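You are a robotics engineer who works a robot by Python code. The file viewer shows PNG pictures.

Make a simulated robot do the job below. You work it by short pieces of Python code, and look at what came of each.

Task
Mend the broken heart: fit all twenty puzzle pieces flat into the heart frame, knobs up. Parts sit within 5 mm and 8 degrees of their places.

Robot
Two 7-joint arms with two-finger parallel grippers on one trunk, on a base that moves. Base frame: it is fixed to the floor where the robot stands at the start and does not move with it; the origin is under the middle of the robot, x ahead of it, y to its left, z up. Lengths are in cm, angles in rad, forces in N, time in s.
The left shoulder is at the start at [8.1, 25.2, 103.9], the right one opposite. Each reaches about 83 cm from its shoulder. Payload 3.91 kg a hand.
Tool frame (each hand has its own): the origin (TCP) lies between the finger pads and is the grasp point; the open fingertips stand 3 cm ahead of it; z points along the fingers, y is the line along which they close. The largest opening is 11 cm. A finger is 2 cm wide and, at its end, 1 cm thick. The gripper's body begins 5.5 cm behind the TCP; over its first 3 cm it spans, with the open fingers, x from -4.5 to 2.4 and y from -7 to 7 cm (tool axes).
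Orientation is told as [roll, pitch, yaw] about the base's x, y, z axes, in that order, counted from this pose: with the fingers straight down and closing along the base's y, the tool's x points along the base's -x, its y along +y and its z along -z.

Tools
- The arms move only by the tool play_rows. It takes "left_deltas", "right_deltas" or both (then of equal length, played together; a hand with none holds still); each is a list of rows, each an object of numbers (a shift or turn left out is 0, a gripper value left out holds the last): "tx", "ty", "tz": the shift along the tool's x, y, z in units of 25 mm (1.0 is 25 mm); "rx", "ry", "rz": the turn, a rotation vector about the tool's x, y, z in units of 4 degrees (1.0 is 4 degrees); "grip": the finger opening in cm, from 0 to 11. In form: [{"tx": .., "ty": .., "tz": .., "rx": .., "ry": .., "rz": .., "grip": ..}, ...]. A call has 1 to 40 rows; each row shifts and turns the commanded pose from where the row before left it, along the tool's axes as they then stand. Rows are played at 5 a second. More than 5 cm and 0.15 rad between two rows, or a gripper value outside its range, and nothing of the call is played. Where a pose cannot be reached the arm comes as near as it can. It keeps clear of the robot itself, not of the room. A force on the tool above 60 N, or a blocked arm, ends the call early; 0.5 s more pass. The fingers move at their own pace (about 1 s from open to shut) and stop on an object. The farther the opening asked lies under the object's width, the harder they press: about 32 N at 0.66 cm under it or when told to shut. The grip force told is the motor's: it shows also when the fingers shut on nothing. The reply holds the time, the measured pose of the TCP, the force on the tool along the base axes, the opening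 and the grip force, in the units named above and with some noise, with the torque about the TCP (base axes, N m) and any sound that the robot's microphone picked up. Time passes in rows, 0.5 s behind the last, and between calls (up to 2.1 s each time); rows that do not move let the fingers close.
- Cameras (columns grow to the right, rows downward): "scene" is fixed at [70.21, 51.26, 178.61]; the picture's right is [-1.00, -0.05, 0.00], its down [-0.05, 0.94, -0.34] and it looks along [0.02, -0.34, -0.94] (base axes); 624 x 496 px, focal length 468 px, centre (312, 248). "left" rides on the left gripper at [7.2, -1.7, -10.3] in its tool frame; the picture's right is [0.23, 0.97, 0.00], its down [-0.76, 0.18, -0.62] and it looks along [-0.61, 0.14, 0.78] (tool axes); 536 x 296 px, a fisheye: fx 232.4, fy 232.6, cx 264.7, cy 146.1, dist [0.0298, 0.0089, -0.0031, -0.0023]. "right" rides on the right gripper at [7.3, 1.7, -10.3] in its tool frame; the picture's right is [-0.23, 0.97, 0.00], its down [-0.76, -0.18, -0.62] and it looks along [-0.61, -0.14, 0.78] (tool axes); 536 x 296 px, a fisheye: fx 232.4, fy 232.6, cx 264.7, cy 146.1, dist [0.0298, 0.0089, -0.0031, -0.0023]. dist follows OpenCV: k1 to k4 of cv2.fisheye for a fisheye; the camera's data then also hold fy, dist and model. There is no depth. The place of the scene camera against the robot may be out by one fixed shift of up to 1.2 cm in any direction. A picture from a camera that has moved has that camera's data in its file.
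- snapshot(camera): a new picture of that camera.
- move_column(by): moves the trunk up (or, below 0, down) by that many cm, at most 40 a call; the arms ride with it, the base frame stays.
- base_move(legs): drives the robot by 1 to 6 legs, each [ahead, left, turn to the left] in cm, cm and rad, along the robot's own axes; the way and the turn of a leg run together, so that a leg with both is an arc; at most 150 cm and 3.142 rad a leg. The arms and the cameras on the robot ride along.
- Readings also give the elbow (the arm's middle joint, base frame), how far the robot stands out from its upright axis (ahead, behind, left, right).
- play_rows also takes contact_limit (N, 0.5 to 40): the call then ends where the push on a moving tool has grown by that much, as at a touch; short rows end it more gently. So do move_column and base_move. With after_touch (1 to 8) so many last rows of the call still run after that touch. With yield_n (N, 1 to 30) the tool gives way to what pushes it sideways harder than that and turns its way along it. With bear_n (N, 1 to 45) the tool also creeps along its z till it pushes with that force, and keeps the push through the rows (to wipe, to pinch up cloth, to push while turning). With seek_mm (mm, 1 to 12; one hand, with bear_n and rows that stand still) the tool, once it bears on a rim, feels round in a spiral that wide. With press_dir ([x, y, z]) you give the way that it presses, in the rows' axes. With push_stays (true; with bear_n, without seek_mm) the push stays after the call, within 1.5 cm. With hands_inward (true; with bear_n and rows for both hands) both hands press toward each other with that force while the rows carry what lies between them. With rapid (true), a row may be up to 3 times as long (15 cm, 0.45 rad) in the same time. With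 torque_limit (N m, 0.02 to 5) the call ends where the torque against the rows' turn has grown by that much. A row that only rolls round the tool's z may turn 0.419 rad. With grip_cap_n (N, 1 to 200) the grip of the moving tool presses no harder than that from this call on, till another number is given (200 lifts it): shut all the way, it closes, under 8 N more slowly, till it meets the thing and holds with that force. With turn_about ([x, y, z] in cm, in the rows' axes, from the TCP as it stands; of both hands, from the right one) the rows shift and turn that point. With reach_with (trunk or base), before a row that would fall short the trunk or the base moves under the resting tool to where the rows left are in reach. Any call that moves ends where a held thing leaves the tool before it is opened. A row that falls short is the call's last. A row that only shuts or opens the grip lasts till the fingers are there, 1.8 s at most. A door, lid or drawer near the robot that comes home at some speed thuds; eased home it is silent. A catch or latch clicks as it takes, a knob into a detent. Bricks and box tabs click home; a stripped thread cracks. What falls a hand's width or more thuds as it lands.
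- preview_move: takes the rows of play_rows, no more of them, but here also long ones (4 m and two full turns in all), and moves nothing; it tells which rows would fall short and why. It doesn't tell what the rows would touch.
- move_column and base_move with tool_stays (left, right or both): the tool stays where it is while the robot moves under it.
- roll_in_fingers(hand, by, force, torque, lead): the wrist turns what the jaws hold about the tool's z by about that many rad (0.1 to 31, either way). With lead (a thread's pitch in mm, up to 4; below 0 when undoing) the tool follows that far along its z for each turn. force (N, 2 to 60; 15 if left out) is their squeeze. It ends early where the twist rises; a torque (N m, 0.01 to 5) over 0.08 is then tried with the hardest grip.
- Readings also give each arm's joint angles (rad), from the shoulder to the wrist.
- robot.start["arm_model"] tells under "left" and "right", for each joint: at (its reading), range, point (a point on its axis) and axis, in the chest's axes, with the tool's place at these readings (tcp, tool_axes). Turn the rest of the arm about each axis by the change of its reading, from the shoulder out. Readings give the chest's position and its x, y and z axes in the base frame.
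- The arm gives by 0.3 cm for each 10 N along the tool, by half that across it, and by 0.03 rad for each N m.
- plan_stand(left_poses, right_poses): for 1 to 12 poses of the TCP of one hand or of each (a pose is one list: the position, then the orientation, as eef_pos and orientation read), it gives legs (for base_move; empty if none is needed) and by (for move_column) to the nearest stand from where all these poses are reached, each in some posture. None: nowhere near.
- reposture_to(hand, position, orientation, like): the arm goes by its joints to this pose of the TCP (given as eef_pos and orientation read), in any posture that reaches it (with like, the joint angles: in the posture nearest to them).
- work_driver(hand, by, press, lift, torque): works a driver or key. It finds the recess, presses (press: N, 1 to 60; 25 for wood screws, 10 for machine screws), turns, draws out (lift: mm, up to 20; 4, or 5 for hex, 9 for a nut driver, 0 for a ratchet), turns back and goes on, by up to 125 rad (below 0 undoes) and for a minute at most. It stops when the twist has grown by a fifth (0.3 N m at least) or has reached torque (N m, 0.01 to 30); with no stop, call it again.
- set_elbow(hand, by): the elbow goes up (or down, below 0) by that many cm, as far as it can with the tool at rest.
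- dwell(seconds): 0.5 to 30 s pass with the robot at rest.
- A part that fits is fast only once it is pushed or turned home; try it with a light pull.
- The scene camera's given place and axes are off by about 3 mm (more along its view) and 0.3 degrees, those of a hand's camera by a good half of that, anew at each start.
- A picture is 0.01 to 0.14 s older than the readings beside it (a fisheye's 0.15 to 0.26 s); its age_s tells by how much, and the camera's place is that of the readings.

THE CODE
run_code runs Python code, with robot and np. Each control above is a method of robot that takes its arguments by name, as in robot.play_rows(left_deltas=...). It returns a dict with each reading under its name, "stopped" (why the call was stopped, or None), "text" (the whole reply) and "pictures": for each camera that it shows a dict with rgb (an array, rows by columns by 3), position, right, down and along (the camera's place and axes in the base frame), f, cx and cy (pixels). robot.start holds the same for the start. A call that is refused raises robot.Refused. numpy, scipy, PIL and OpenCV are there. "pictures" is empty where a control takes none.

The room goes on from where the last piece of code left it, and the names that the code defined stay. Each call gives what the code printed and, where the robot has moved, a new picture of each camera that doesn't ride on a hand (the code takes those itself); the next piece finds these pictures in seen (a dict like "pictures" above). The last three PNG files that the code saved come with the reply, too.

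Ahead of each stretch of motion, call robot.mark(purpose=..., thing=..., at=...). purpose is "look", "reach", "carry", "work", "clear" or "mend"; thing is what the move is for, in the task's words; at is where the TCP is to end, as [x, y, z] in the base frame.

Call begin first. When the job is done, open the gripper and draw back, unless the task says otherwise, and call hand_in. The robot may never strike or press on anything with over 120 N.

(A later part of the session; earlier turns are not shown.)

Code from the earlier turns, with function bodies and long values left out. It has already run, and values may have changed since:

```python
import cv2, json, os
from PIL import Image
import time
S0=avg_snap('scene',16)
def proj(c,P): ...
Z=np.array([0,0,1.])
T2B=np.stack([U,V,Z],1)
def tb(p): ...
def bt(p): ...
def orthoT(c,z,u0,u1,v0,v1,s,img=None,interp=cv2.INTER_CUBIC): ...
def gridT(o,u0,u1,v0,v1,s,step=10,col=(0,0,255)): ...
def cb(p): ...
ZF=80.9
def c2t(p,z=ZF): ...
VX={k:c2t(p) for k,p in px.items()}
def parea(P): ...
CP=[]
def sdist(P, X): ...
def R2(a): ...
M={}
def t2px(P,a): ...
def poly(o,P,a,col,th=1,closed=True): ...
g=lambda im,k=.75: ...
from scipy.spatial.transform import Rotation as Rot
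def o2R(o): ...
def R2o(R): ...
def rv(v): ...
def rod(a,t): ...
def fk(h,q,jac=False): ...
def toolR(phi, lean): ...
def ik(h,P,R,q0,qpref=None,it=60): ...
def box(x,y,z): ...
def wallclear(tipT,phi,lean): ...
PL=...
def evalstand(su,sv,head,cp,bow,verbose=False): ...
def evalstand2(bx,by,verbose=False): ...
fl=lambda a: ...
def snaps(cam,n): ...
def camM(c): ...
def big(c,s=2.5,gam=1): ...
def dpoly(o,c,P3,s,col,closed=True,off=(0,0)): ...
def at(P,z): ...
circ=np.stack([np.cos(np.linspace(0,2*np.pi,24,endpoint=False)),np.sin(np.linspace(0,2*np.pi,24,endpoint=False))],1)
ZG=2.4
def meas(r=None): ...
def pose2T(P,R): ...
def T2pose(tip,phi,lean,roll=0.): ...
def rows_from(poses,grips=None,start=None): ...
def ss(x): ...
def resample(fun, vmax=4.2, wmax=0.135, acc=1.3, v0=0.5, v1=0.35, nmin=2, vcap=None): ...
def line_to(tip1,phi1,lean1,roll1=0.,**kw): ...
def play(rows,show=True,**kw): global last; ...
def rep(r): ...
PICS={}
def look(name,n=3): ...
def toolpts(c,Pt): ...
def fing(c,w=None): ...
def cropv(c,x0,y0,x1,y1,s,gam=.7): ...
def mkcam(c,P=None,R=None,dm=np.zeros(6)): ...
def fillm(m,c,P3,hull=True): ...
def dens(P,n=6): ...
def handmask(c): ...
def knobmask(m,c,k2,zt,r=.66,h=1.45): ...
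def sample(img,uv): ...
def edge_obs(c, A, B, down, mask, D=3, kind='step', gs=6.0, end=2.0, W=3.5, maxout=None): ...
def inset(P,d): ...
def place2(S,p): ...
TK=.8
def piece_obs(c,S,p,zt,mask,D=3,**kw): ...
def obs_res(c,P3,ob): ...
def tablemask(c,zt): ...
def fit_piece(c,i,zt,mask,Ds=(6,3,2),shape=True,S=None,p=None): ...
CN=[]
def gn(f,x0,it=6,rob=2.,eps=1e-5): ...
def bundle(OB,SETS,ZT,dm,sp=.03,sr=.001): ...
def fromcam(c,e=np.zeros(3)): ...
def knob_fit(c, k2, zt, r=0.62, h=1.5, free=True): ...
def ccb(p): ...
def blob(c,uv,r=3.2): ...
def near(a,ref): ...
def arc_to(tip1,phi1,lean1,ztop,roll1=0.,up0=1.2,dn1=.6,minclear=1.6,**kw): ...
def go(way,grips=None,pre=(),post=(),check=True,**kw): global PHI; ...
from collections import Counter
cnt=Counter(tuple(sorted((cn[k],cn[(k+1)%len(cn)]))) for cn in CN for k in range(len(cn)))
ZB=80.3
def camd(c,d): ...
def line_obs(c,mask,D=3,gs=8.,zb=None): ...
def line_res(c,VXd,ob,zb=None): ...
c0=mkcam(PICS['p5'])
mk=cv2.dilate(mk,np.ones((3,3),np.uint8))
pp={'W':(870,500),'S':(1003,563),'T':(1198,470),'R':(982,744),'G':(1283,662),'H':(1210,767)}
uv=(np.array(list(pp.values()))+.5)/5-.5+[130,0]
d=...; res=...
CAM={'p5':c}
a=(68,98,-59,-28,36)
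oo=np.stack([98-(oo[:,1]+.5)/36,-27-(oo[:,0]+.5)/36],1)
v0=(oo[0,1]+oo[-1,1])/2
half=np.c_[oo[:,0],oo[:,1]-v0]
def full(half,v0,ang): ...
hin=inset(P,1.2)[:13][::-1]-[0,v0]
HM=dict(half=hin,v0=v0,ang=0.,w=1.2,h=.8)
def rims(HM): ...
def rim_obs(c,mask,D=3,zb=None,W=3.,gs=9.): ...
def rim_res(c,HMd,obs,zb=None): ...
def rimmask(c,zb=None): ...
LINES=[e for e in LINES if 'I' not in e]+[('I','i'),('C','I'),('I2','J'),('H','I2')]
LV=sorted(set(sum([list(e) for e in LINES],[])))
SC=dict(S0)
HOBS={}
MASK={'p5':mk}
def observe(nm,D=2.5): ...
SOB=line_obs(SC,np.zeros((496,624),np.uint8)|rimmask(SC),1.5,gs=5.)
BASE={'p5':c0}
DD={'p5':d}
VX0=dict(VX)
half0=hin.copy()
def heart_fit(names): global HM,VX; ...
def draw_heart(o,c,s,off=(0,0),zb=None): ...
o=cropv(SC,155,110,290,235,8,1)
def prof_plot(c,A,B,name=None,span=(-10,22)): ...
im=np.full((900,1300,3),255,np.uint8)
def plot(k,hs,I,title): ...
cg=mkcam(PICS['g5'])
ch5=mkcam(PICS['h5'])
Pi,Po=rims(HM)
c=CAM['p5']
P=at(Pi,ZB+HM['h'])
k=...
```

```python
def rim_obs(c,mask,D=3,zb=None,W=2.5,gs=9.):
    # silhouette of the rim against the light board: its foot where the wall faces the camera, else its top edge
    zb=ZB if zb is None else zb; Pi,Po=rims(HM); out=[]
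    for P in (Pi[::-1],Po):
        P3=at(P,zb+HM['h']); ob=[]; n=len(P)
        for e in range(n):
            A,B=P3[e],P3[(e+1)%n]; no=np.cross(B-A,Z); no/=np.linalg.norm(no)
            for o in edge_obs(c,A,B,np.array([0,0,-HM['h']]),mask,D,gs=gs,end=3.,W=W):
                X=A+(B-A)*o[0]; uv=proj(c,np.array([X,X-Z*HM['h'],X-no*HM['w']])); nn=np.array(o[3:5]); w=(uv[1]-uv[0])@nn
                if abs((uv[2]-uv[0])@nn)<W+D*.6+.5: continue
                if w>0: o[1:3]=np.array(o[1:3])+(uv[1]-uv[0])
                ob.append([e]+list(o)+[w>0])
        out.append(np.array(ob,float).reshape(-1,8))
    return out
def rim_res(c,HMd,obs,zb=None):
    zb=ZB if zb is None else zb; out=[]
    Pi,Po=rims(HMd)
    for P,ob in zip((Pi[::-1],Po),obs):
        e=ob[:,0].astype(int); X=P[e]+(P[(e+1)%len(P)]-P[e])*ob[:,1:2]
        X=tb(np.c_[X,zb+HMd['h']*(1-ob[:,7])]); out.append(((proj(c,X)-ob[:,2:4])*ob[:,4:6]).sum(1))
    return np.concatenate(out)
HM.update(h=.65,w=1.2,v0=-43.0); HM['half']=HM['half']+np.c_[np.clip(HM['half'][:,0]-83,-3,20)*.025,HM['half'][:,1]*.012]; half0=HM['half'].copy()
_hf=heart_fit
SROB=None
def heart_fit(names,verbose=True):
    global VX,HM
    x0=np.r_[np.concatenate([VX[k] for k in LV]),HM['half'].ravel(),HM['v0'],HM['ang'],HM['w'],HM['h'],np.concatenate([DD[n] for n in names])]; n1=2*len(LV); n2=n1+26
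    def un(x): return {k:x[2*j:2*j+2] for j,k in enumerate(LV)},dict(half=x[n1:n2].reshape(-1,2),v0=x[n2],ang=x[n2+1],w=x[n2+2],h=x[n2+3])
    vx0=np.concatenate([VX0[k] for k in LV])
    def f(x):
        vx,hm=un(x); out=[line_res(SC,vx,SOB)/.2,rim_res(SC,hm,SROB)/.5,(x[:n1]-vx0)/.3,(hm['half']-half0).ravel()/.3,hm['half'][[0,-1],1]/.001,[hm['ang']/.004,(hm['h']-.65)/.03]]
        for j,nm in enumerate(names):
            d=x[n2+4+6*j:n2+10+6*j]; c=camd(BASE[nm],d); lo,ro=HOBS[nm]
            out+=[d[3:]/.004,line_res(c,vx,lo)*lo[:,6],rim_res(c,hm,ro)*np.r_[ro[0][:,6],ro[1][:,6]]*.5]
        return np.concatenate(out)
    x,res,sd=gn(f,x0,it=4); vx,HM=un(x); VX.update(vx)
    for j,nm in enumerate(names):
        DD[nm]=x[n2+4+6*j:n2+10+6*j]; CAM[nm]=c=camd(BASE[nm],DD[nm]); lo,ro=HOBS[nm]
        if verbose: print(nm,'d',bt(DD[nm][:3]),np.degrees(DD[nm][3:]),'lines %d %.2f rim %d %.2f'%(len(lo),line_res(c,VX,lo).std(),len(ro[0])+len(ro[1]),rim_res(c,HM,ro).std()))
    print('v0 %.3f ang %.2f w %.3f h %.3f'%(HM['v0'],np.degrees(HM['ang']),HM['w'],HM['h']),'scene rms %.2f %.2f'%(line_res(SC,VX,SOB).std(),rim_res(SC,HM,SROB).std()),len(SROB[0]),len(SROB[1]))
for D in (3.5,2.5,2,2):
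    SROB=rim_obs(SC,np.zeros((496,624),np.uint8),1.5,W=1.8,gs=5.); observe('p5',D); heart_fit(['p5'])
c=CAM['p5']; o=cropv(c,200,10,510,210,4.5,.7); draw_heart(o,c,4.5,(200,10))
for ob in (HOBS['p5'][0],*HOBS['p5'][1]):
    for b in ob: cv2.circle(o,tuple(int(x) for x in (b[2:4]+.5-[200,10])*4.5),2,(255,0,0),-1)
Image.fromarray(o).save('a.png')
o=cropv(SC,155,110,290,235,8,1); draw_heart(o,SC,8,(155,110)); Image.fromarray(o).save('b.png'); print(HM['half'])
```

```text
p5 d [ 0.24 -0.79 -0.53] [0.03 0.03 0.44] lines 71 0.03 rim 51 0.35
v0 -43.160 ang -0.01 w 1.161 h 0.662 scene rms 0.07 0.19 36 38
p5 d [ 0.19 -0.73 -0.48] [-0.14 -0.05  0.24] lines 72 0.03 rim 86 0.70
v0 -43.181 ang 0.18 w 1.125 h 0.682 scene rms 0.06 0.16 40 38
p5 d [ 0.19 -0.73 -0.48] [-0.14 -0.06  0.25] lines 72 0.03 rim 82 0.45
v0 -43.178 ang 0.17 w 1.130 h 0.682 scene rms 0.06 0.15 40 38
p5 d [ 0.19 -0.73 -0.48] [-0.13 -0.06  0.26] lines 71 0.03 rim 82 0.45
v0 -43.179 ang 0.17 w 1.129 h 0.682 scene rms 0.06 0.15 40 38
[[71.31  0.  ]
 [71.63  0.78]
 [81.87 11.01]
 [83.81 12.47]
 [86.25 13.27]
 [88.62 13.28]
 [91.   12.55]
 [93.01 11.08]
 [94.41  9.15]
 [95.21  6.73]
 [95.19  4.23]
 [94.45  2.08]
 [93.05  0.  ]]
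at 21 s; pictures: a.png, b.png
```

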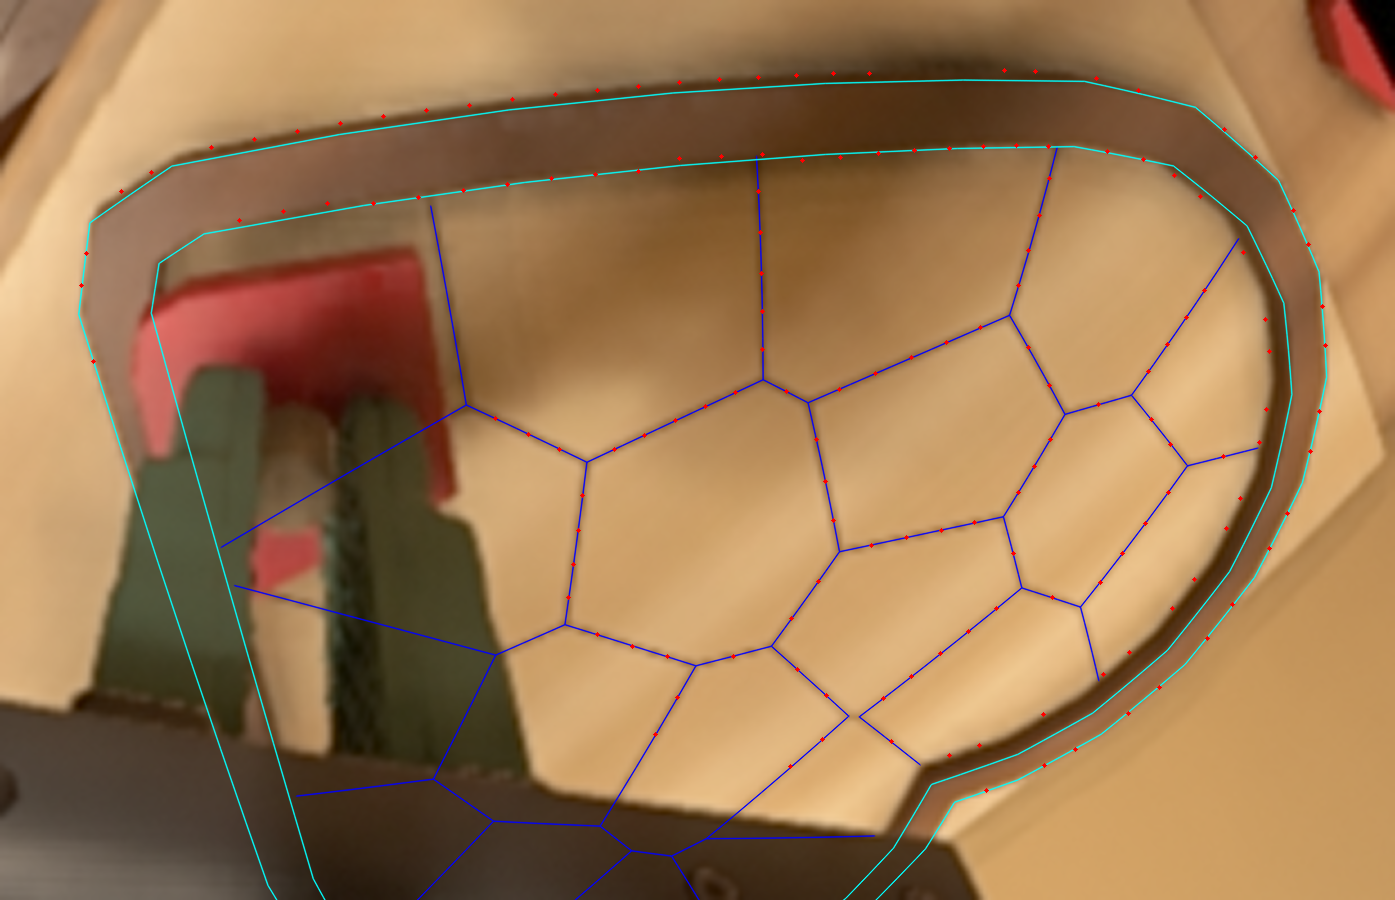

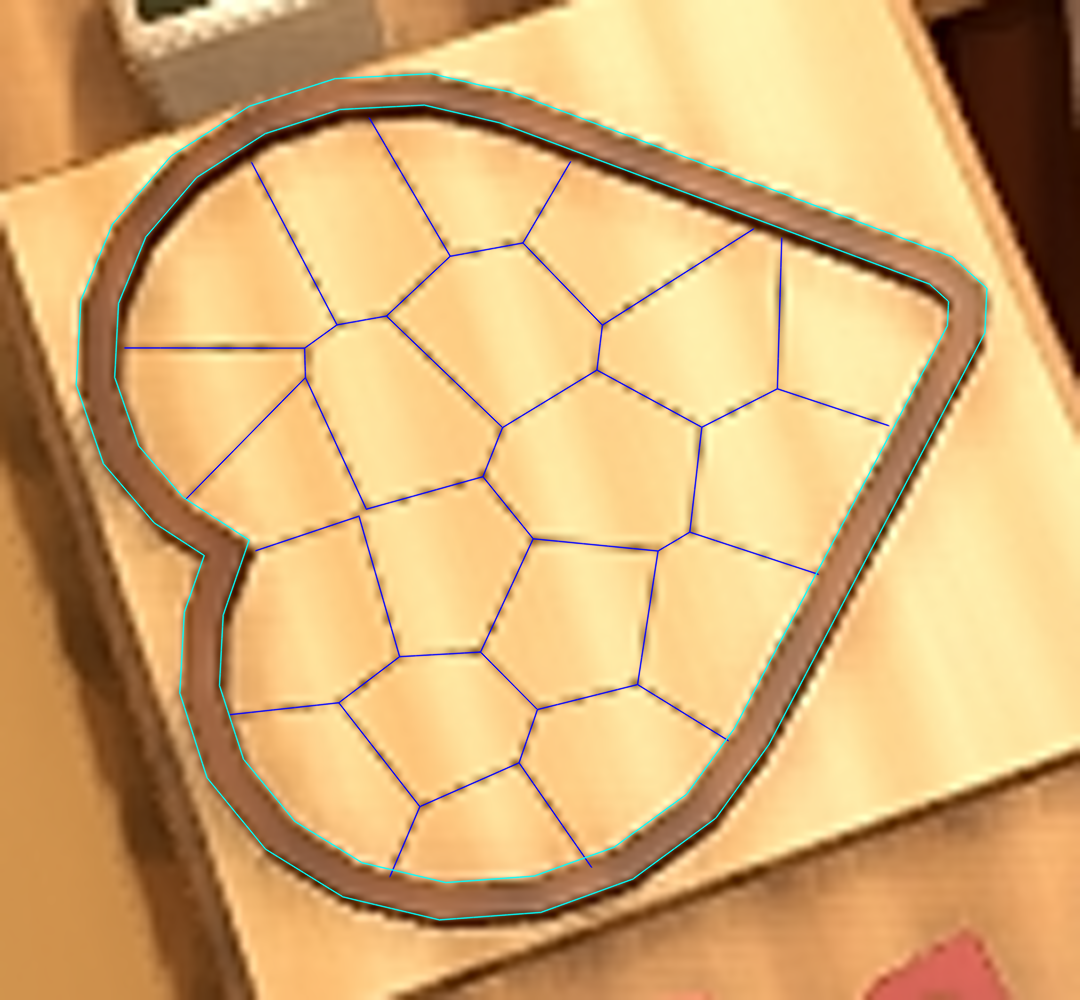

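```python
def rim_hit(a,b,Pi):
    d=b-a; best=None; n=len(Pi)
    for e in range(n):
        A,B=Pi[e],Pi[(e+1)%n]; Mx=np.stack([d,A-B],1)
        if abs(np.linalg.det(Mx))<1e-9: continue
        t,s=np.linalg.solve(Mx,A-a)
        if -1e-6<=s<=1+1e-6 and t>0 and (best is None or t<best[0]): best=(t,e,s)
    return a+d*best[0],best[1]+best[2]
CELLN={0:'a A B b',1:'b B D d',2:'d D E V v',3:'v V U T t',4:'t T S W w',5:'w W w2',6:'w2 W S R Q q',7:'q Q P p',8:'p P O o',9:'o O M L l',10:'l L K k',11:'k K J j',12:'j J I2 I i',13:'i I C A a',14:'A C F E D B',15:'E F G U V',16:'C I I2 H G F',17:'I2 J K L M N H',18:'N M O P Q R',19:'G H N R S T U'}
def build_cells():
    global CP,CE
    Pi=rims(HM)[0]; n=len(Pi); CP=[]; CE=[]
    for j in range(20):
        nm=CELLN[j].split(); nm=[k for q,k in enumerate(nm) if not (k=='I2' and j==12)] 
        if j==12: pts=[VX[k] if k!='I' else VX['I2'] for k in nm]
        else: pts=[VX[k] for k in nm]
        if j==16: pts=[VX[k] if k!='I' else (VX['I']+[0,VX['I2'][1]-VX['I'][1]]) for k in nm if k!='I2']
        rimflag=[]
        if nm[0][0].islower():
            p0,s0=rim_hit(pts[1],pts[0],Pi); p1,s1=rim_hit(pts[-2],pts[-1],Pi); pts[0]=p0; pts[-1]=p1
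            ks=[k%n for k in range(int(np.floor(s0))+1,int(np.floor(s0+(s1-s0)%n))+1)]
            assert (s1-s0)%n<n/2,(j,s0,s1)
            ex=[Pi[k] for k in ks if min(np.linalg.norm(Pi[k]-p0),np.linalg.norm(Pi[k]-p1))>.35]
            m=len(pts); pts=pts+ex[::-1]; rimflag=list(range(m-1,len(pts)))
        P=np.array(pts); fl_=np.zeros(len(P),bool); fl_[rimflag]=True
        if parea(P)[0]<0: P=P[::-1]; fl_=np.roll(fl_[::-1],-1)
        CP.append(P); CE.append(fl_)
def inset2(P,dv):
    E=np.roll(P,-1,0)-P; n=E[:,::-1]*[1,-1]/np.linalg.norm(E,axis=1,keepdims=True); out=[]
    for k in range(len(P)): out.append(P[k]-np.linalg.solve(np.array([n[k-1],n[k]])+1e-9*np.eye(2),[dv[k-1],dv[k]]))
    return np.array(out)
build_cells()
GI,GR=.08,.08
def shape(i,gi=None,gr=None):
    j=M[i]['cell']; P=inset2(CP[j],np.where(CE[j],GR if gr is None else gr,GI if gi is None else gi)); return P-HOME[i]
HOME={i:parea(CP[m['cell']])[1] for i,m in M.items()}
SH={i:shape(i) for i in M}
ZP=ZB+.05
POSE={i:np.r_[m['src'],-m['th']] for i,m in M.items()}
ms=np.zeros((496,624),np.uint8); SPO={}
for i in range(20):
    p=POSE[i]
    for D in (2,1.5,1.2):
        ob=piece_obs(SC,SH[i],p,ZP,ms,D,gs=4.,end=1.5,W=2.)
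        xx,res,sd=gn(lambda q:obs_res(SC,at(place2(shape(i,q[3],q[3]),q[:3]),ZP),ob)/.2,np.r_[p,GI],it=4); p=xx[:3]
    print(i,len(ob),'d',p[:2]-POSE[i][:2],'%.1f'%np.degrees(p[2]-POSE[i][2]),'g %.3f rms %.2f'%(xx[3],res.std()*.2),p[:2]); POSE[i]=p; SPO[i]=ob
POSE0={i:p.copy() for i,p in POSE.items()}
```

```text
0 16 d [-0.08 -0.03] 0.1 g 0.101 rms 0.15 [ 72.36 -21.11]
1 16 d [-0.06  0.02] -0.7 g 0.035 rms 0.13 [ 79.49 -21.15]
2 16 d [-0.05 -0.06] 0.3 g 0.083 rms 0.14 [ 86.65 -21.53]
3 16 d [-0.04  0.02] -0.1 g 0.084 rms 0.18 [ 94.52 -20.4 ]
4 17 d [-0.12 -0.15] 0.2 g 0.074 rms 0.07 [ 72.35 -11.93]
5 16 d [-0.02 -0.03] -1.4 g 0.083 rms 0.20 [ 79.53 -11.89]
6 16 d [-0.08  0.06] 0.0 g 0.043 rms 0.17 [ 86.61 -11.87]
7 15 d [ 0.03 -0.08] -0.7 g 0.089 rms 0.11 [ 93.76 -11.85]
8 16 d [-0.09 -0.08] 0.3 g 0.076 rms 0.06 [72.35 -2.68]
9 16 d [-0.04 -0.04] -0.5 g 0.108 rms 0.07 [79.5  -2.66]
10 14 d [-0.04 -0.02] 1.1 g 0.103 rms 0.10 [86.61 -2.63]
11 19 d [ 0.   -0.03] 0.4 g 0.098 rms 0.15 [94.59 -2.49]
12 17 d [-0.12  0.01] 0.2 g 0.105 rms 0.13 [72.3   6.59]
13 16 d [-0.16 -0.01] -4.5 g 0.049 rms 0.37 [79.37  6.59]
14 16 d [ 0.02 -0.01] 1.7 g 0.107 rms 0.09 [86.62  6.61]
15 14 d [ 0.03 -0.  ] 2.1 g 0.097 rms 0.08 [93.76  6.61]
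16 13 d [-0.06  0.  ] -0.6 g 0.063 rms 0.08 [72.33 15.84]
17 18 d [-0.02 -0.03] 0.5 g 0.035 rms 0.15 [79.49 15.85]
18 21 d [-0.01  0.  ] 2.1 g 0.089 rms 0.07 [86.6  15.84]
19 17 d [0.02 0.01] 1.1 g 0.050 rms 0.12 [93.75 15.87]
at 21 s; pictures: none, as the robot has not moved
```

```python
ONTABLE=set(range(20)); PLACED={}
def tmask(c,extra=None):
    m=handmask(c)
    for i in ONTABLE: knobmask(m,c,POSE[i][:2],ZP,h=1.55)
    if extra is not None: m|=extra
    return cv2.dilate(m,np.ones((3,3),np.uint8))
DPICK=np.r_[tb([0.05,-.55,0.]),0,0,0]
def fit_pick(c0,target=None,d=None,skip=(),Ds=(7,4,2.5,2),extra=None,verbose=True,tipv=None):
    d=DPICK.copy() if d is None else d.copy(); tp=bt(c0['P']+c0['R'][:,2]*3)[:2]
    ids=[i for i in ONTABLE if i not in skip and np.linalg.norm(POSE[i][:2]-tp)<19]
    ps={i:POSE[i].copy() for i in ids}; gs_={i:0. for i in ids}; d0=d.copy()
    for D in Ds:
        c=camd(c0,d); mk=tmask(c,extra)
        OBS={i:piece_obs(c,inset(SH[i],gs_[i]),ps[i],ZP,mk,D) for i in ids}; use=[i for i in ids if len(OBS[i])>=4]
        def f(x):
            cc=camd(c0,x[:6]); out=[(x[:2]-d0[:2])/1.,[(x[2]-d0[2])/.25],(x[3:6]-d0[3:])/.004]
            for k,i in enumerate(use):
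                q=x[6+4*k:10+4*k]; ob=OBS[i]
                out+=[obs_res(cc,at(place2(inset(SH[i],q[3]),q[:3]),ZP),ob)*np.minimum(ob[:,6],4),(q[:3]-POSE[i])/[.05,.05,.03],[q[3]/.03]]
            return np.concatenate(out)
        x,res,sd=gn(f,np.r_[d,np.concatenate([np.r_[ps[i],gs_[i]] for i in use])],it=3); d=x[:6]
        for k,i in enumerate(use): ps[i]=x[6+4*k:9+4*k]; gs_[i]=x[9+4*k]
    c=camd(c0,d)
    if verbose:
        print('cam d',bt(d[:3]),np.degrees(d[3:]),'sd z %.3f'%sd[2],'| '.join('%d: n%d g%.3f r%.2f'%(i,len(OBS[i]),GI+gs_[i],obs_res(c,at(place2(inset(SH[i],gs_[i]),ps[i]),ZP),OBS[i]).std()) for i in use))
    return c,d,ps,gs_,OBS
for nm in ('over5','h5','g5'):
    t=time.time(); c,d,ps,gs_,OBS=fit_pick(mkcam(PICS[nm]),skip=(5,) if nm=='g5' else ()); CAM[nm]=c; DD[nm]=d
    print(nm,'tip in model',bt(c['P']+c['R'][:,2]*ZG),'piece top below TCP %.2f'%(c['P'][2]-ZP),time.time()-t)
```

```text
cam d [-0.09 -0.65 -0.06] [ 0.15 -0.06  0.33] sd z 0.052 2: n4 g0.086 r0.05| 3: n11 g0.085 r0.10| 4: n20 g0.073 r0.12| 5: n19 g0.100 r0.17| 6: n17 g0.076 r0.15| 7: n6 g0.074 r0.04| 8: n12 g0.071 r0.12| 9: n15 g0.083 r0.25| 10: n11 g0.088 r0.06| 11: n7 g0.080 r0.06| 13: n7 g0.063 r0.12
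over5 tip in model [ 79.74 -12.59  97.5 ] piece top below TCP 19.55 2.096728563308716
cam d [ 0.08 -0.53  0.15] [ 0.11 -0.07  0.12] sd z 0.033 1: n7 g0.072 r0.47| 2: n13 g0.087 r0.05| 3: n21 g0.087 r0.13| 4: n31 g0.076 r0.12| 5: n20 g0.103 r0.21| 6: n16 g0.087 r0.18| 7: n17 g0.065 r0.14| 8: n9 g0.076 r0.02| 9: n4 g0.082 r0.14
h5 tip in model [ 79.5  -12.51  85.26] piece top below TCP 7.31 2.246955394744873
cam d [-0.11 -0.52 -0.08] [ 0.08 -0.21  0.21] sd z 0.027 1: n9 g0.065 r0.53| 2: n16 g0.078 r0.05| 3: n16 g0.076 r0.09| 4: n37 g0.080 r0.15| 6: n22 g0.085 r0.16| 7: n12 g0.061 r0.06| 8: n11 g0.074 r0.04
g5 tip in model [ 79.41 -12.02  81.34] piece top below TCP 3.39 1.7277617454528809
at 21 s; pictures: none, as the robot has not moved
```

```python
def refine_shape(c,i,p,mask,zt,sd=.04):
    S=SH[i].copy()
    for D in (2.5,2):
        ob=piece_obs(c,S,p,zt,mask,D)
        x,res,_=gn(lambda x:np.r_[obs_res(c,at(place2(x[3:].reshape(-1,2),x[:3]),zt),ob)*np.minimum(ob[:,6],5),(x[3:]-SH[i].ravel())/sd],np.r_[p,S.ravel()],it=3)
        p=x[:3]; S=x[3:].reshape(-1,2)
    return S,p,ob
c=CAM['h5']; S5,p5,ob=refine_shape(c,5,POSE[5],tmask(c),ZP); print(S5-SH[5],p5-POSE[5])
SHM={5:S5}
def held3(c,S,H,x):
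    # H: (origin, axes) of the piece's top face in the tool frame; x: small change (shift in its own axes, turn about z, tilts)
    o,A=H; A2=A@rv([x[4],x[5],0])@rv([0,0,x[3]]); o2=o+A@x[:3]
    return (o2,A2),(np.c_[S,np.zeros(len(S))]@A2.T+o2)@c['R'].T+c['P']
def H_from(c,p,zt):
    A=T2B@rv([0,0,p[2]]); return c['R'].T@(at(p[:2],zt)[0]-c['P']),c['R'].T@A
def fit_held(c,S,H,sz=.04,st_=.006,Ds=(6,3.5,2),gs=5.):
    mk=cv2.dilate(handmask(c),np.ones((2,2),np.uint8)); x=np.zeros(6)
    for D in Ds:
        H2,P3=held3(c,S,H,x); n=len(S); dn=-(c['R']@H2[1])[:,2]*TK; m=mk.copy()
        k=np.r_[np.c_[.68*circ,np.zeros(24)],np.c_[.68*circ,np.full(24,1.55)]]; fillm(m,c,(k@H2[1].T+H2[0])@c['R'].T+c['P'])
        ob=np.array([[e]+o for e in range(n) for o in edge_obs(c,P3[e],P3[(e+1)%n],dn,m,D,gs=gs,W=2.5 if D<3 else 3.)]).reshape(-1,7)
        x,res,sd=gn(lambda x:np.r_[obs_res(c,held3(c,S,H,x)[1],ob)*np.minimum(ob[:,6],4),x/[.3,.15,sz,.06,st_,st_]],x,it=4)
    H2,P3=held3(c,S,H,x); return H2,P3,ob,x,sd,obs_res(c,P3,ob)
def world_pose(c,H):
    o=bt(c['P']+c['R']@H[0]); A=T2B.T@c['R']@H[1]; e=Rot.from_matrix(A).as_euler('xyz'); return o,e
np.set_printoptions(precision=3)
cg=CAM['g5']; Hs=H_from(cg,p5,ZP)
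H,P3,ob,x,sd,res=fit_held(cg,S5,Hs); print('g5',H[0],x,sd,len(ob),res.std())
c=CAM['p5']
for sz in (1.,.04):
    H2,P3,ob,x,sd,res=fit_held(c,S5,H,sz=sz); print('p5',H2[0],x,sd,len(ob),res.std())
o_,e_=world_pose(c,H2); print('piece now',o_,np.degrees(e_),'home',HOME[5])
np.set_printoptions(precision=2)
o=cropv(c,205,40,335,160,9,.7); draw_heart(o,c,9,(205,40)); dpoly(o,c,dens(P3),9,(0,255,0),off=(205,40))
for b in ob: cv2.circle(o,tuple(int(x) for x in (b[2:4]+.5-[205,40])*9),3,(255,255,0),-1)
Image.fromarray(o).save('a.png'); HELD=H2
```

```text
[[ 0.03 -0.01]
 [ 0.02 -0.01]
 [ 0.    0.  ]
 [-0.06  0.02]
 [ 0.01  0.02]
 [-0.02 -0.02]] [-0.04  0.01 -0.01]
g5 [-0.152 -0.     3.379] [-0.001  0.009  0.012 -0.004  0.     0.001] [0.01  0.01  0.028 0.005 0.006 0.005] 23 0.08675409412308265
p5 [-0.189  0.008  3.464] [ 0.022 -0.032 -0.085  0.009 -0.003 -0.001] [0.012 0.012 0.037 0.005 0.006 0.005] 22 0.13876412254009315
p5 [-0.179 -0.001  3.426] [ 0.01  -0.025 -0.047  0.008 -0.003 -0.   ] [0.011 0.011 0.032 0.005 0.006 0.005] 22 0.21708409551767582
piece now [ 74.244 -43.971  82.478] [-0.602 -0.327 -1.629] home [ 74.246 -43.514]
at 21 s; pictures: a.png
```

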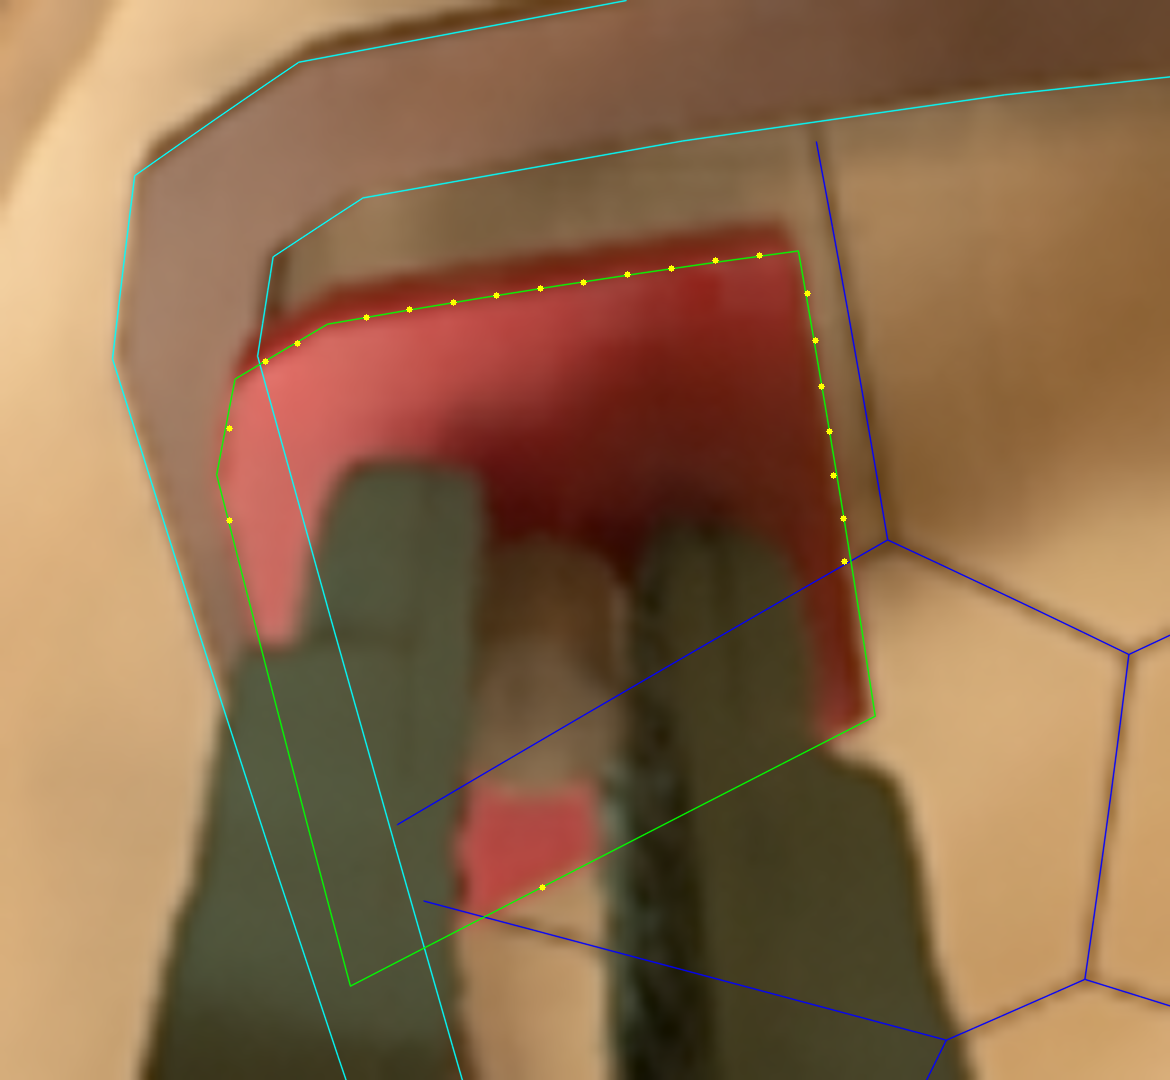

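```python
def tool_for(H,o,e):
    A=T2B@Rot.from_euler('xyz',e).as_matrix(); R=A@H[1].T; return tb(o)-R@H[0],R
c=CAM['p5']; o_,e_=world_pose(c,HELD); tgt=HOME[5]+[.22,0]
zs=[82.25,82.0,81.75,81.5,81.3,81.18,81.08,80.98,80.88,80.78]
poses=[tool_for(HELD,[*tgt,z],[e_[0]*.3,e_[1]*.3,0]) for z in zs]
rows=rows_from(poses,start=(c['P'],c['R'])); P0=meas()[0]
r=play(rows,contact_limit=2.5); print(r['text'].split('\n')[0:8]); print('moved',bt(meas()[0]-P0))
def heartmask(c,heldP3=None):
    m=handmask(c)
    if heldP3 is not None: fillm(m,c,np.r_[heldP3,heldP3-Z*TK])
    for i,p in PLACED.items():
        P=place2(SHM[i],p); fillm(m,c,np.r_[at(P,ZB),at(P,ZB+TK)]); knobmask(m,c,p[:2],ZB+TK,h=1.55)
    return cv2.dilate(m,np.ones((3,3),np.uint8))
def locate(nm,d,H=None,S=None,Ds=(5,3,2)):
    c0=mkcam(PICS[nm]); BASE[nm]=c0; d0=d.copy()
    P3=held3(c0,S,H,np.zeros(6))[1] if H is not None else None
    for D in Ds:
        c=camd(c0,d); CAM[nm]=c; P3=held3(c,S,H,np.zeros(6))[1] if H is not None else None
        MASK[nm]=heartmask(c,P3); observe(nm,D); lo,ro=HOBS[nm]
        d,res,sd=gn(lambda d:(lambda c:np.r_[(d[3:]-d0[3:])/.004,line_res(c,VX,lo)*np.minimum(lo[:,6],6),rim_res(c,HM,ro)*np.r_[ro[0][:,6],ro[1][:,6]]*.4])(camd(c0,d)),d,it=4)
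    DD[nm]=d; CAM[nm]=c=camd(c0,d); print(nm,'d',bt(d[:3]),np.degrees(d[3:]),'sd',sd[:3].round(3).tolist(),'lines %d %.2f rim %d'%(len(lo),line_res(c,VX,lo).std(),len(ro[0])+len(ro[1])))
    return c
look('d5',3); c=locate('d5',DD['p5'],HELD,S5)
H3,P3,ob,x,sd,res=fit_held(c,S5,HELD); o_,e_=world_pose(c,H3)
print('held',H3[0],x,'piece now',o_,np.degrees(e_),'target',tgt)
o=cropv(c,205,40,335,160,9,.7); draw_heart(o,c,9,(205,40)); dpoly(o,c,dens(P3),9,(0,255,0),off=(205,40)); Image.fromarray(o).save('a.png')
```

```text
t=23.0 tip [ 74.33 -42.57  82.81] phi -67.56 lean -0.23 roll -0.11 F [0.2, -0.4, 0.2] M [0.0, 0.0, 0.02] grip 1.17 32.1 q [ 1.03  0.59 -1.11  2.    0.92 -1.76  0.42] STOP: stopped in row 6 (left hand): the force on the tool changed by as much as was asked; the commanded pose now lies on the row's line, as far along as the tool got 
['time_s: 23.0', 'left_eef_pos: [85.33, -7.62, 85.21]', 'left_orientation: [-0.002, 0.004, -0.748]', 'left_contact_force: [0.2, -0.4, 0.2]', 'left_moment: [0.0, 0.0, 0.02]', 'left_grip_width: 1.17', 'left_grasp_force: 32.1', 'left_joint angles: [1.028, 0.592, -1.112, 1.995, 0.916, -1.756, 0.424]']
moved [ 0.36  0.46 -1.17]
d5 d [ 0.02 -0.83 -0.53] [-0.19 -0.08  0.31] sd [0.007, 0.005, 0.014] lines 67 0.04 rim 79
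held [-0.17  0.01  3.42] [ 0.    0.01  0.01 -0.   -0.    0.  ] piece now [ 74.42 -43.55  81.25] [-0.    0.09 -0.23] target [ 74.47 -43.51]
at 23 s; pictures: scene, a.png
```

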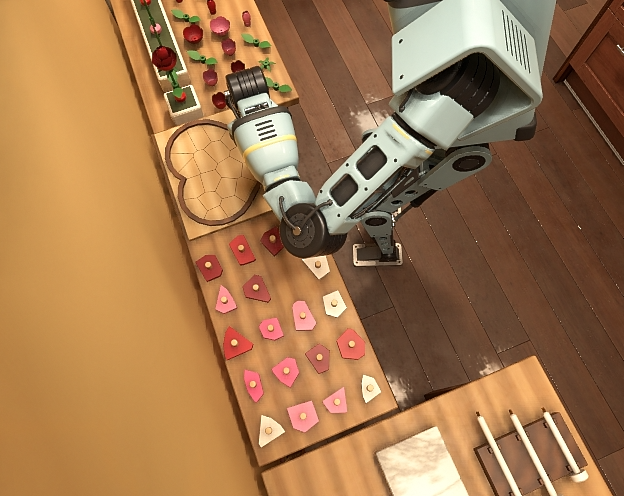

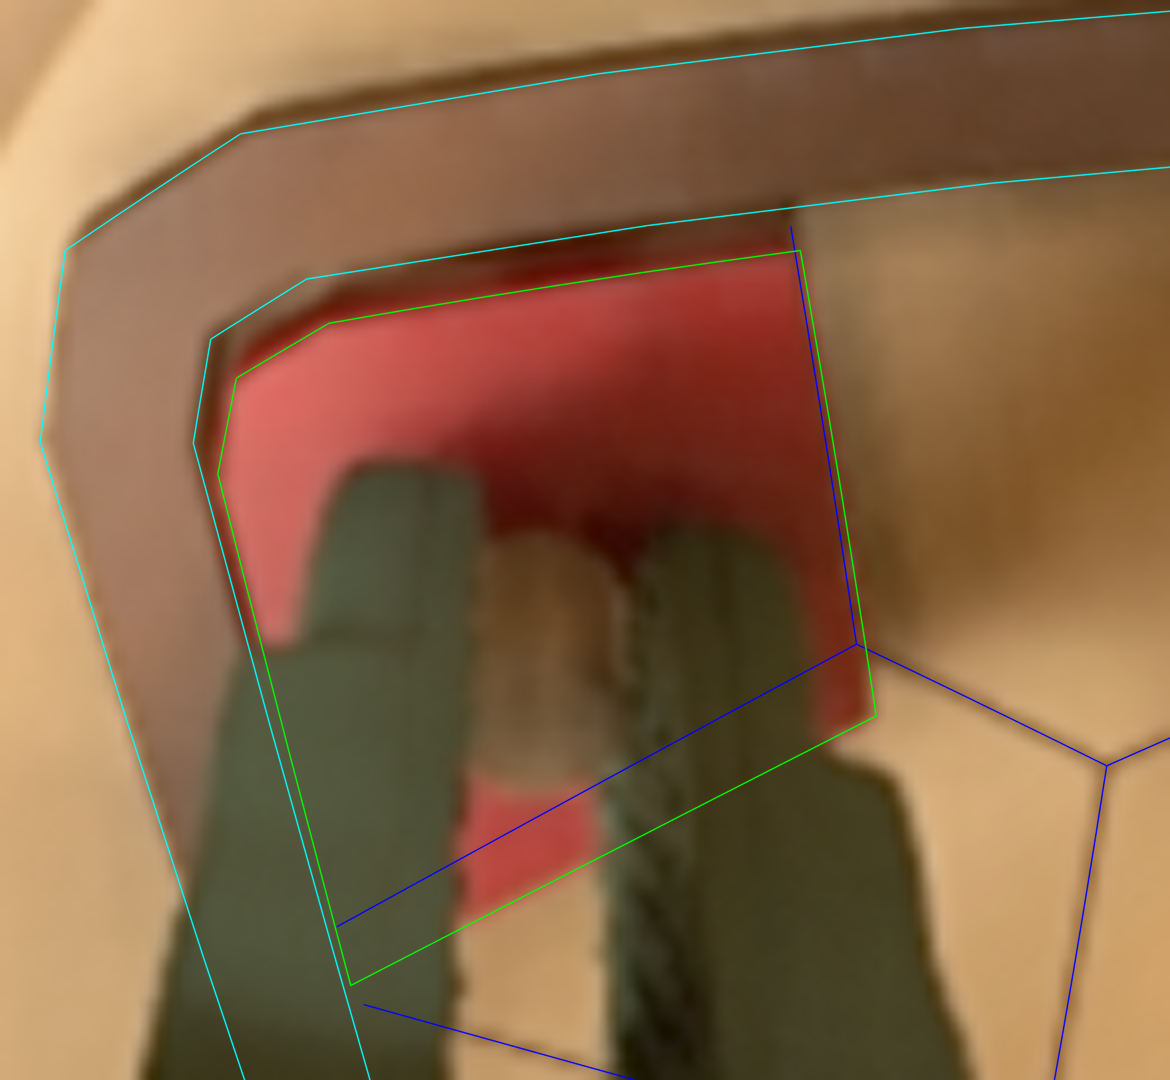

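```python
HELD=H3
poses=[tool_for(HELD,[*(HOME[5]+[-.02,0]),z],[0,0,0]) for z in (81.23,81.08)]
rows=rows_from(poses,start=(c['P'],c['R']))+[{},{},{}]
r=play(rows); print(r.get('left_mean force'))
look('e5',3); c=locate('e5',DD['d5'],HELD,S5,Ds=(3,2))
H3,P3,ob,x,sd,res=fit_held(c,S5,HELD); o_,e_=world_pose(c,H3)
print('held',H3[0],x,'piece now',o_,np.degrees(e_),'home',HOME[5])
o=cropv(c,205,40,335,160,9,.7); draw_heart(o,c,9,(205,40)); dpoly(o,c,dens(P3),9,(0,255,0),off=(205,40)); Image.fromarray(o).save('a.png')
```

```text
t=24.1 tip [ 74.23 -42.52  82.74] phi -67.56 lean -0.11 roll -0.06 F [0.6, 0.1, 4.5] M [-0.02, -0.06, -0.02] grip 1.17 32.2 q [ 1.02  0.59 -1.11  2.    0.91 -1.76  0.43]  
[1.02, 0.29, 5.33]
e5 d [-0.03 -0.84 -0.48] [-0.17 -0.14  0.3 ] sd [0.007, 0.005, 0.014] lines 66 0.03 rim 77
held [-0.13  0.03  3.36] [ 0.01  0.05  0.07 -0.01  0.    0.  ] piece now [ 74.28 -43.46  81.31] [ 0.12  0.16 -0.64] home [ 74.25 -43.51]
at 24 s; pictures: scene, a.png
```

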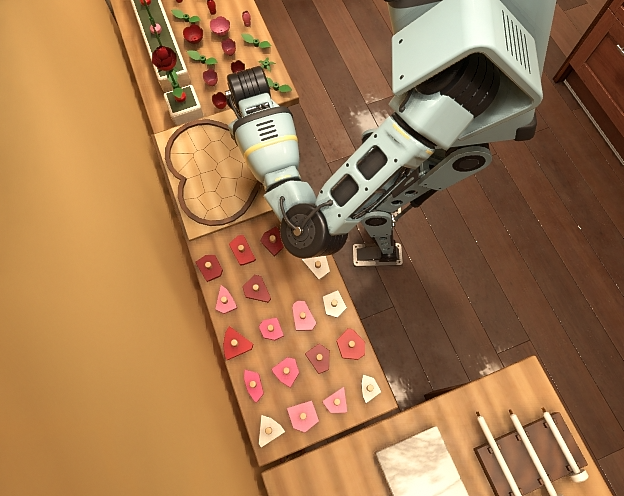

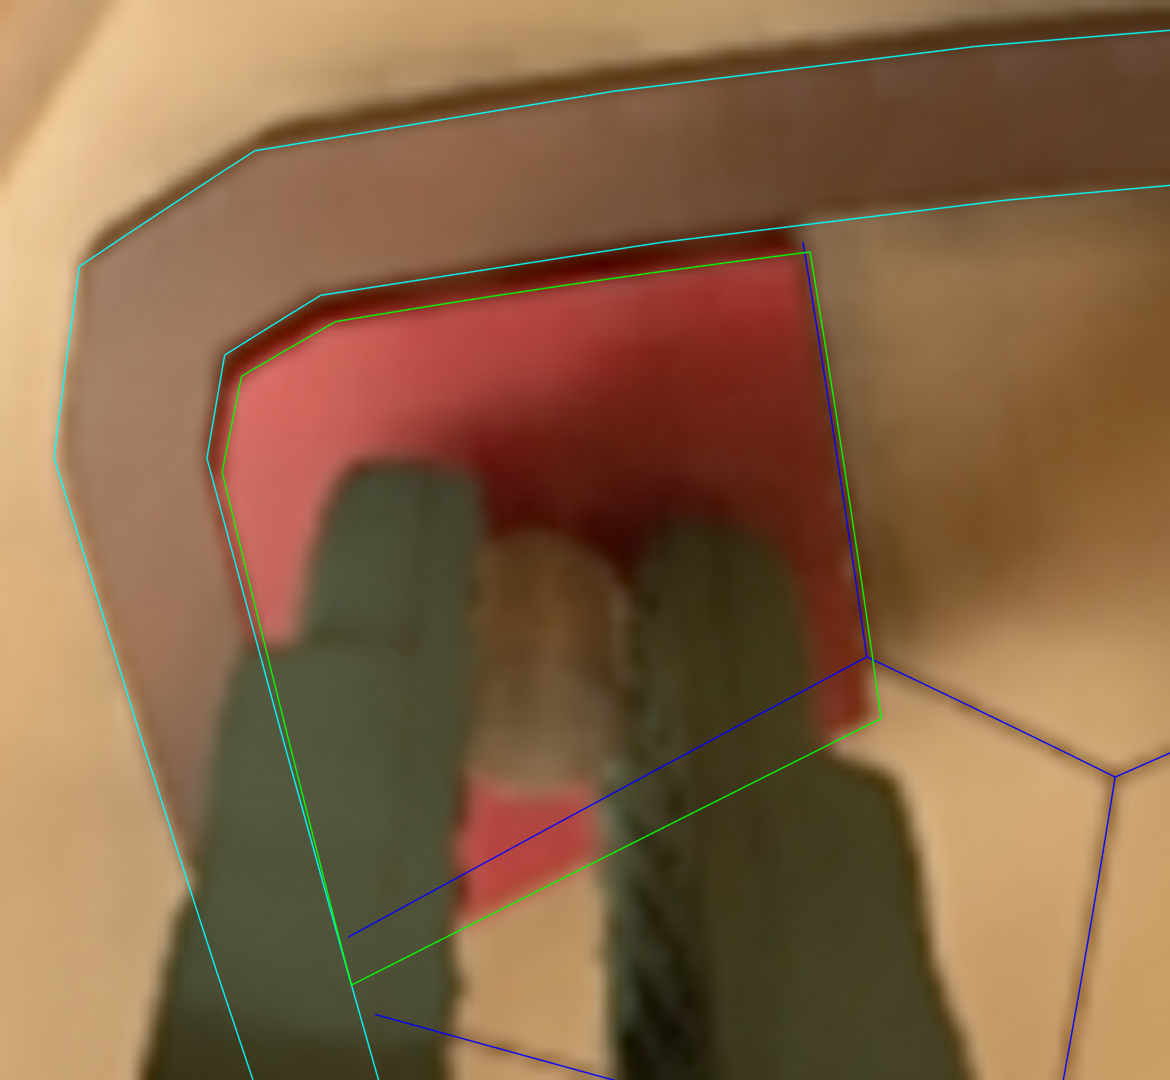

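```python
PL[19]=(-10,18)
ID={m['cell']:i for i,m in M.items()}
NB={}
for i in M:
    j=M[i]['cell']; P=CP[j]; out=[]
    for e in range(len(P)):
        A,B=P[e],P[(e+1)%len(P)]; L_=np.linalg.norm(B-A); n=(B-A)[::-1]*[1,-1]/L_; q=(A+B)/2+n*.25
        k=-1 if CE[j][e] else ID[int(np.argmin([sdist(CP[jj],q[None])[0] if jj!=j else 9 for jj in range(20)]))]
        out.append((k,n,L_))
    NB[i]=out
AN=np.radians(np.arange(0,360,3)); DIRS=np.stack([np.cos(AN),np.sin(AN)],1)
def freedir(i,done):
    ns=np.array([n for k,n,L_ in NB[i] if k==-1 or k in done]).reshape(-1,2)
    if not len(ns): return np.zeros(2),1.
    sc=(-DIRS@ns.T).min(1); k=sc.argmax(); return DIRS[k],sc[k]
import functools
@functools.lru_cache(None)
def fsc(i,done): return freedir(i,done)[1]
NBS={i:frozenset(k for k,_,_ in NB[i]) for i in M}
def php(i): return PL[i][0]+np.degrees(M[i]['th']) if i!=19 else 10
beam=[(0,(5,))]
for step in range(19):
    nb={}
    for cst,seq in beam:
        dn=frozenset(seq)
        for i in M:
            if i in dn: continue
            s=fsc(i,dn&NBS[i]); pen=(0 if s>.35 else (.35-s)*6 if s>0 else 3+-s*1.5)*(1.6 if PL[i][1] else 1)
            if not (dn&NBS[i]): pen+=1.
            dist=np.linalg.norm(HOME[seq[-1]]-POSE[i][:2]); pen+=max(0,abs(PL[i][0]-php(seq[-1]))/7.7-dist/4.2)*.06
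            key=(dn|{i},i); v=(cst+pen,seq+(i,))
            if key not in nb or v<nb[key]: nb[key]=v
    beam=sorted(nb.values())[:4000]
for cst,seq in beam[:4]: print('%.2f'%cst,seq,[round(float(freedir(i,set(seq[:k]))[1]),2) for k,i in enumerate(seq)])
for seq in [(5,18,6,4,0,7,14,2,16,11,15,10,19,1,17,8,3,9,13,12),(5,6,18,4,0,12,7,3,14,8,2,16,11,19,9,17,13,10,1,15)]:
    print(seq,[round(float(freedir(i,set(seq[:k]))[1]),2) for k,i in enumerate(seq)])
```

```text
13.44 (5, np.int64(6), np.int64(18), np.int64(0), np.int64(4), np.int64(14), np.int64(7), np.int64(2), np.int64(16), np.int64(15), np.int64(3), np.int64(10), np.int64(8), np.int64(11), np.int64(1), np.int64(13), np.int64(19), np.int64(17), np.int64(9), np.int64(12)) [0.7, 0.84, 0.3, 0.67, 0.5, 0.46, 0.5, 0.64, 0.34, 0.31, 0.31, 0.43, 0.39, 0.21, 0.3, 0.31, 0.4, 0.22, -0.54, -0.84]
13.57 (5, np.int64(6), np.int64(18), np.int64(0), np.int64(4), np.int64(14), np.int64(7), np.int64(2), np.int64(16), np.int64(15), np.int64(3), np.int64(10), np.int64(8), np.int64(11), np.int64(1), np.int64(13), np.int64(12), np.int64(19), np.int64(17), np.int64(9)) [0.7, 0.84, 0.3, 0.67, 0.5, 0.46, 0.5, 0.64, 0.34, 0.31, 0.31, 0.43, 0.39, 0.21, 0.3, 0.31, -0.7, 0.4, 0.22, -0.76]
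14.46 (5, np.int64(6), np.int64(18), np.int64(0), np.int64(4), np.int64(14), np.int64(7), np.int64(2), np.int64(16), np.int64(15), np.int64(3), np.int64(10), np.int64(8), np.int64(11), np.int64(1), np.int64(19), np.int64(17), np.int64(9), np.int64(12), np.int64(13)) [0.7, 0.84, 0.3, 0.67, 0.5, 0.46, 0.5, 0.64, 0.34, 0.31, 0.31, 0.43, 0.39, 0.21, 0.3, 0.4, 0.22, 0.14, -0.65, -0.7]
15.52 (5, np.int64(6), np.int64(18), np.int64(0), np.int64(4), np.int64(14), np.int64(16), np.int64(15), np.int64(7), np.int64(10), np.int64(8), np.int64(3), np.int64(1), np.int64(13), np.int64(17), np.int64(12), np.int64(19), np.int64(11), np.int64(9), np.int64(2)) [0.7, 0.84, 0.3, 0.67, 0.5, 0.46, 0.34, 0.31, 0.5, 0.43, 0.39, 0.59, 0.3, 0.31, 0.86, -0.7, 0.34, 0.32, -0.73, -0.77]
(5, 18, 6, 4, 0, 7, 14, 2, 16, 11, 15, 10, 19, 1, 17, 8, 3, 9, 13, 12) [0.7, 0.67, 0.45, 0.5, 0.67, 0.5, 0.46, 0.64, 0.34, 0.21, 0.31, 0.43, 0.4, 0.3, 0.22, 0.39, 0.31, 0.14, -0.46, -0.84]
(5, 6, 18, 4, 0, 12, 7, 3, 14, 8, 2, 16, 11, 19, 9, 17, 13, 10, 1, 15) [0.7, 0.84, 0.3, 0.5, 0.67, 0.53, 0.5, 0.2, 0.46, 0.17, 0.07, 0.34, 0.21, 0.4, -0.2, -0.25, 0.43, 0.19, -0.58, -0.63]
at 24 s; pictures: none, as the robot has not moved
```

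```python
ORDER=[5,6,18,0,4,14,7,2,16,15,3,10,8,11,1,13,19,17,9,12]
COL={0:'pink',1:'dark red',2:'red',3:'dark red',4:'white',5:'red',6:'dark red',7:'light pink',8:'white',9:'light pink',10:'hot pink',11:'red',12:'red',13:'dark red',14:'hot pink',15:'hot pink',16:'white',17:'light pink',18:'light pink',19:'white'}
def nameof(i): return '%s puzzle piece %d'%(COL[i],ORDER.index(i)+1)
PLACED[5]=np.r_[HOME[5]+[-.02,.02],0.]; ONTABLE.discard(5)
DPICK=np.r_[tb([-0.03,-.55,0.]),0,0,0]; DHEART=np.r_[tb([.08,-.8,-.5]),0,0,.003]
OPEN=2.6
def reach(i,release=True,plan=None):
    ph,ln=np.radians(plan or PL[i]); tipm=np.r_[POSE[i][:2],ZP+4.0]; tip=tipm-bt(DPICK[:3])
    way,bulge,cl=arc_to(tip,ph,ln,86.6,up0=1.9)
    P=meas()[0]
    if release:
        robot.mark(purpose='clear',thing=nameof(CUR),at=fl(P))
        play([{'grip':OPEN}],show=False)
    robot.mark(purpose='reach',thing=nameof(i),at=fl(T2pose(tip-[0,0,2.85],ph,ln)[0]))
    r=go(way); print('rows',len(way),'bulge',bulge,'wall %.1f'%cl); return r
def see_pick(i,name=None,save='a.png'):
    global PK
    nm=name or 'h%d'%i; c0=mkcam(look(nm,3)); c,d,ps,gs_,OBS=fit_pick(c0,i); CAM[nm]=c; DD[nm]=d
    S,p,ob=refine_shape(c,i,ps[i],tmask(c),ZP); SHM[i]=S
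    res=obs_res(c,at(place2(S,p),ZP),ob)
    print('target',i,'n',len(ob),'rms %.2f'%res.std(),'dp',p[:2]-POSE[i][:2],'%.2f'%np.degrees(p[2]-POSE[i][2]),'max dshape %.3f'%np.abs(S-SH[i]).max(),'tip',bt(c['P']+c['R'][:,2]*ZG))
    o=cropv(c,165,20,365,170,4,.8); dpoly(o,c,at(dens(place2(S,p)),ZP),4,(0,255,0),off=(165,20))
    for z in (ZP,ZP+1.5): dpoly(o,c,at(p[:2]+.64*circ,z),4,(0,0,255),off=(165,20))
    for b in ob: cv2.circle(o,tuple(int(x) for x in (b[2:4]+.5-[165,20])*4),2,(255,255,0),-1)
    if save: Image.fromarray(o).save(save)
    PK=dict(i=i,c=c,d=d,p=p,S=S,n=len(ob),rms=res.std(),img=o); return PK
CUR=5
reach(6); see_pick(6)
```

```text
t=27.9 tip [ 86.38 -11.27  83.8 ] phi -44.64 lean -0.06 roll -0.34 F [0.0, -0.1, 0.6] M [0.0, -0.01, 0.01] grip 2.55 0.1 q [ 0.78  1.42 -0.88  1.88  1.32 -1.24  0.09]  
rows 12 bulge 0.0 wall 5.9
cam d [ 0.1  -0.43  0.06] [0.03 0.05 0.1 ] sd z 0.027 0: n14 g0.084 r0.09| 1: n23 g0.083 r0.40| 2: n10 g0.087 r0.05| 6: n21 g0.089 r0.25| 10: n23 g0.059 r0.12| 11: n25 g0.093 r0.28| 14: n9 g0.070 r0.07
target 6 n 20 rms 0.13 dp [ 0.01 -0.03] 0.57 max dshape 0.041 tip [ 86.48 -11.7   83.86]
at 28 s; pictures: scene, a.png
```

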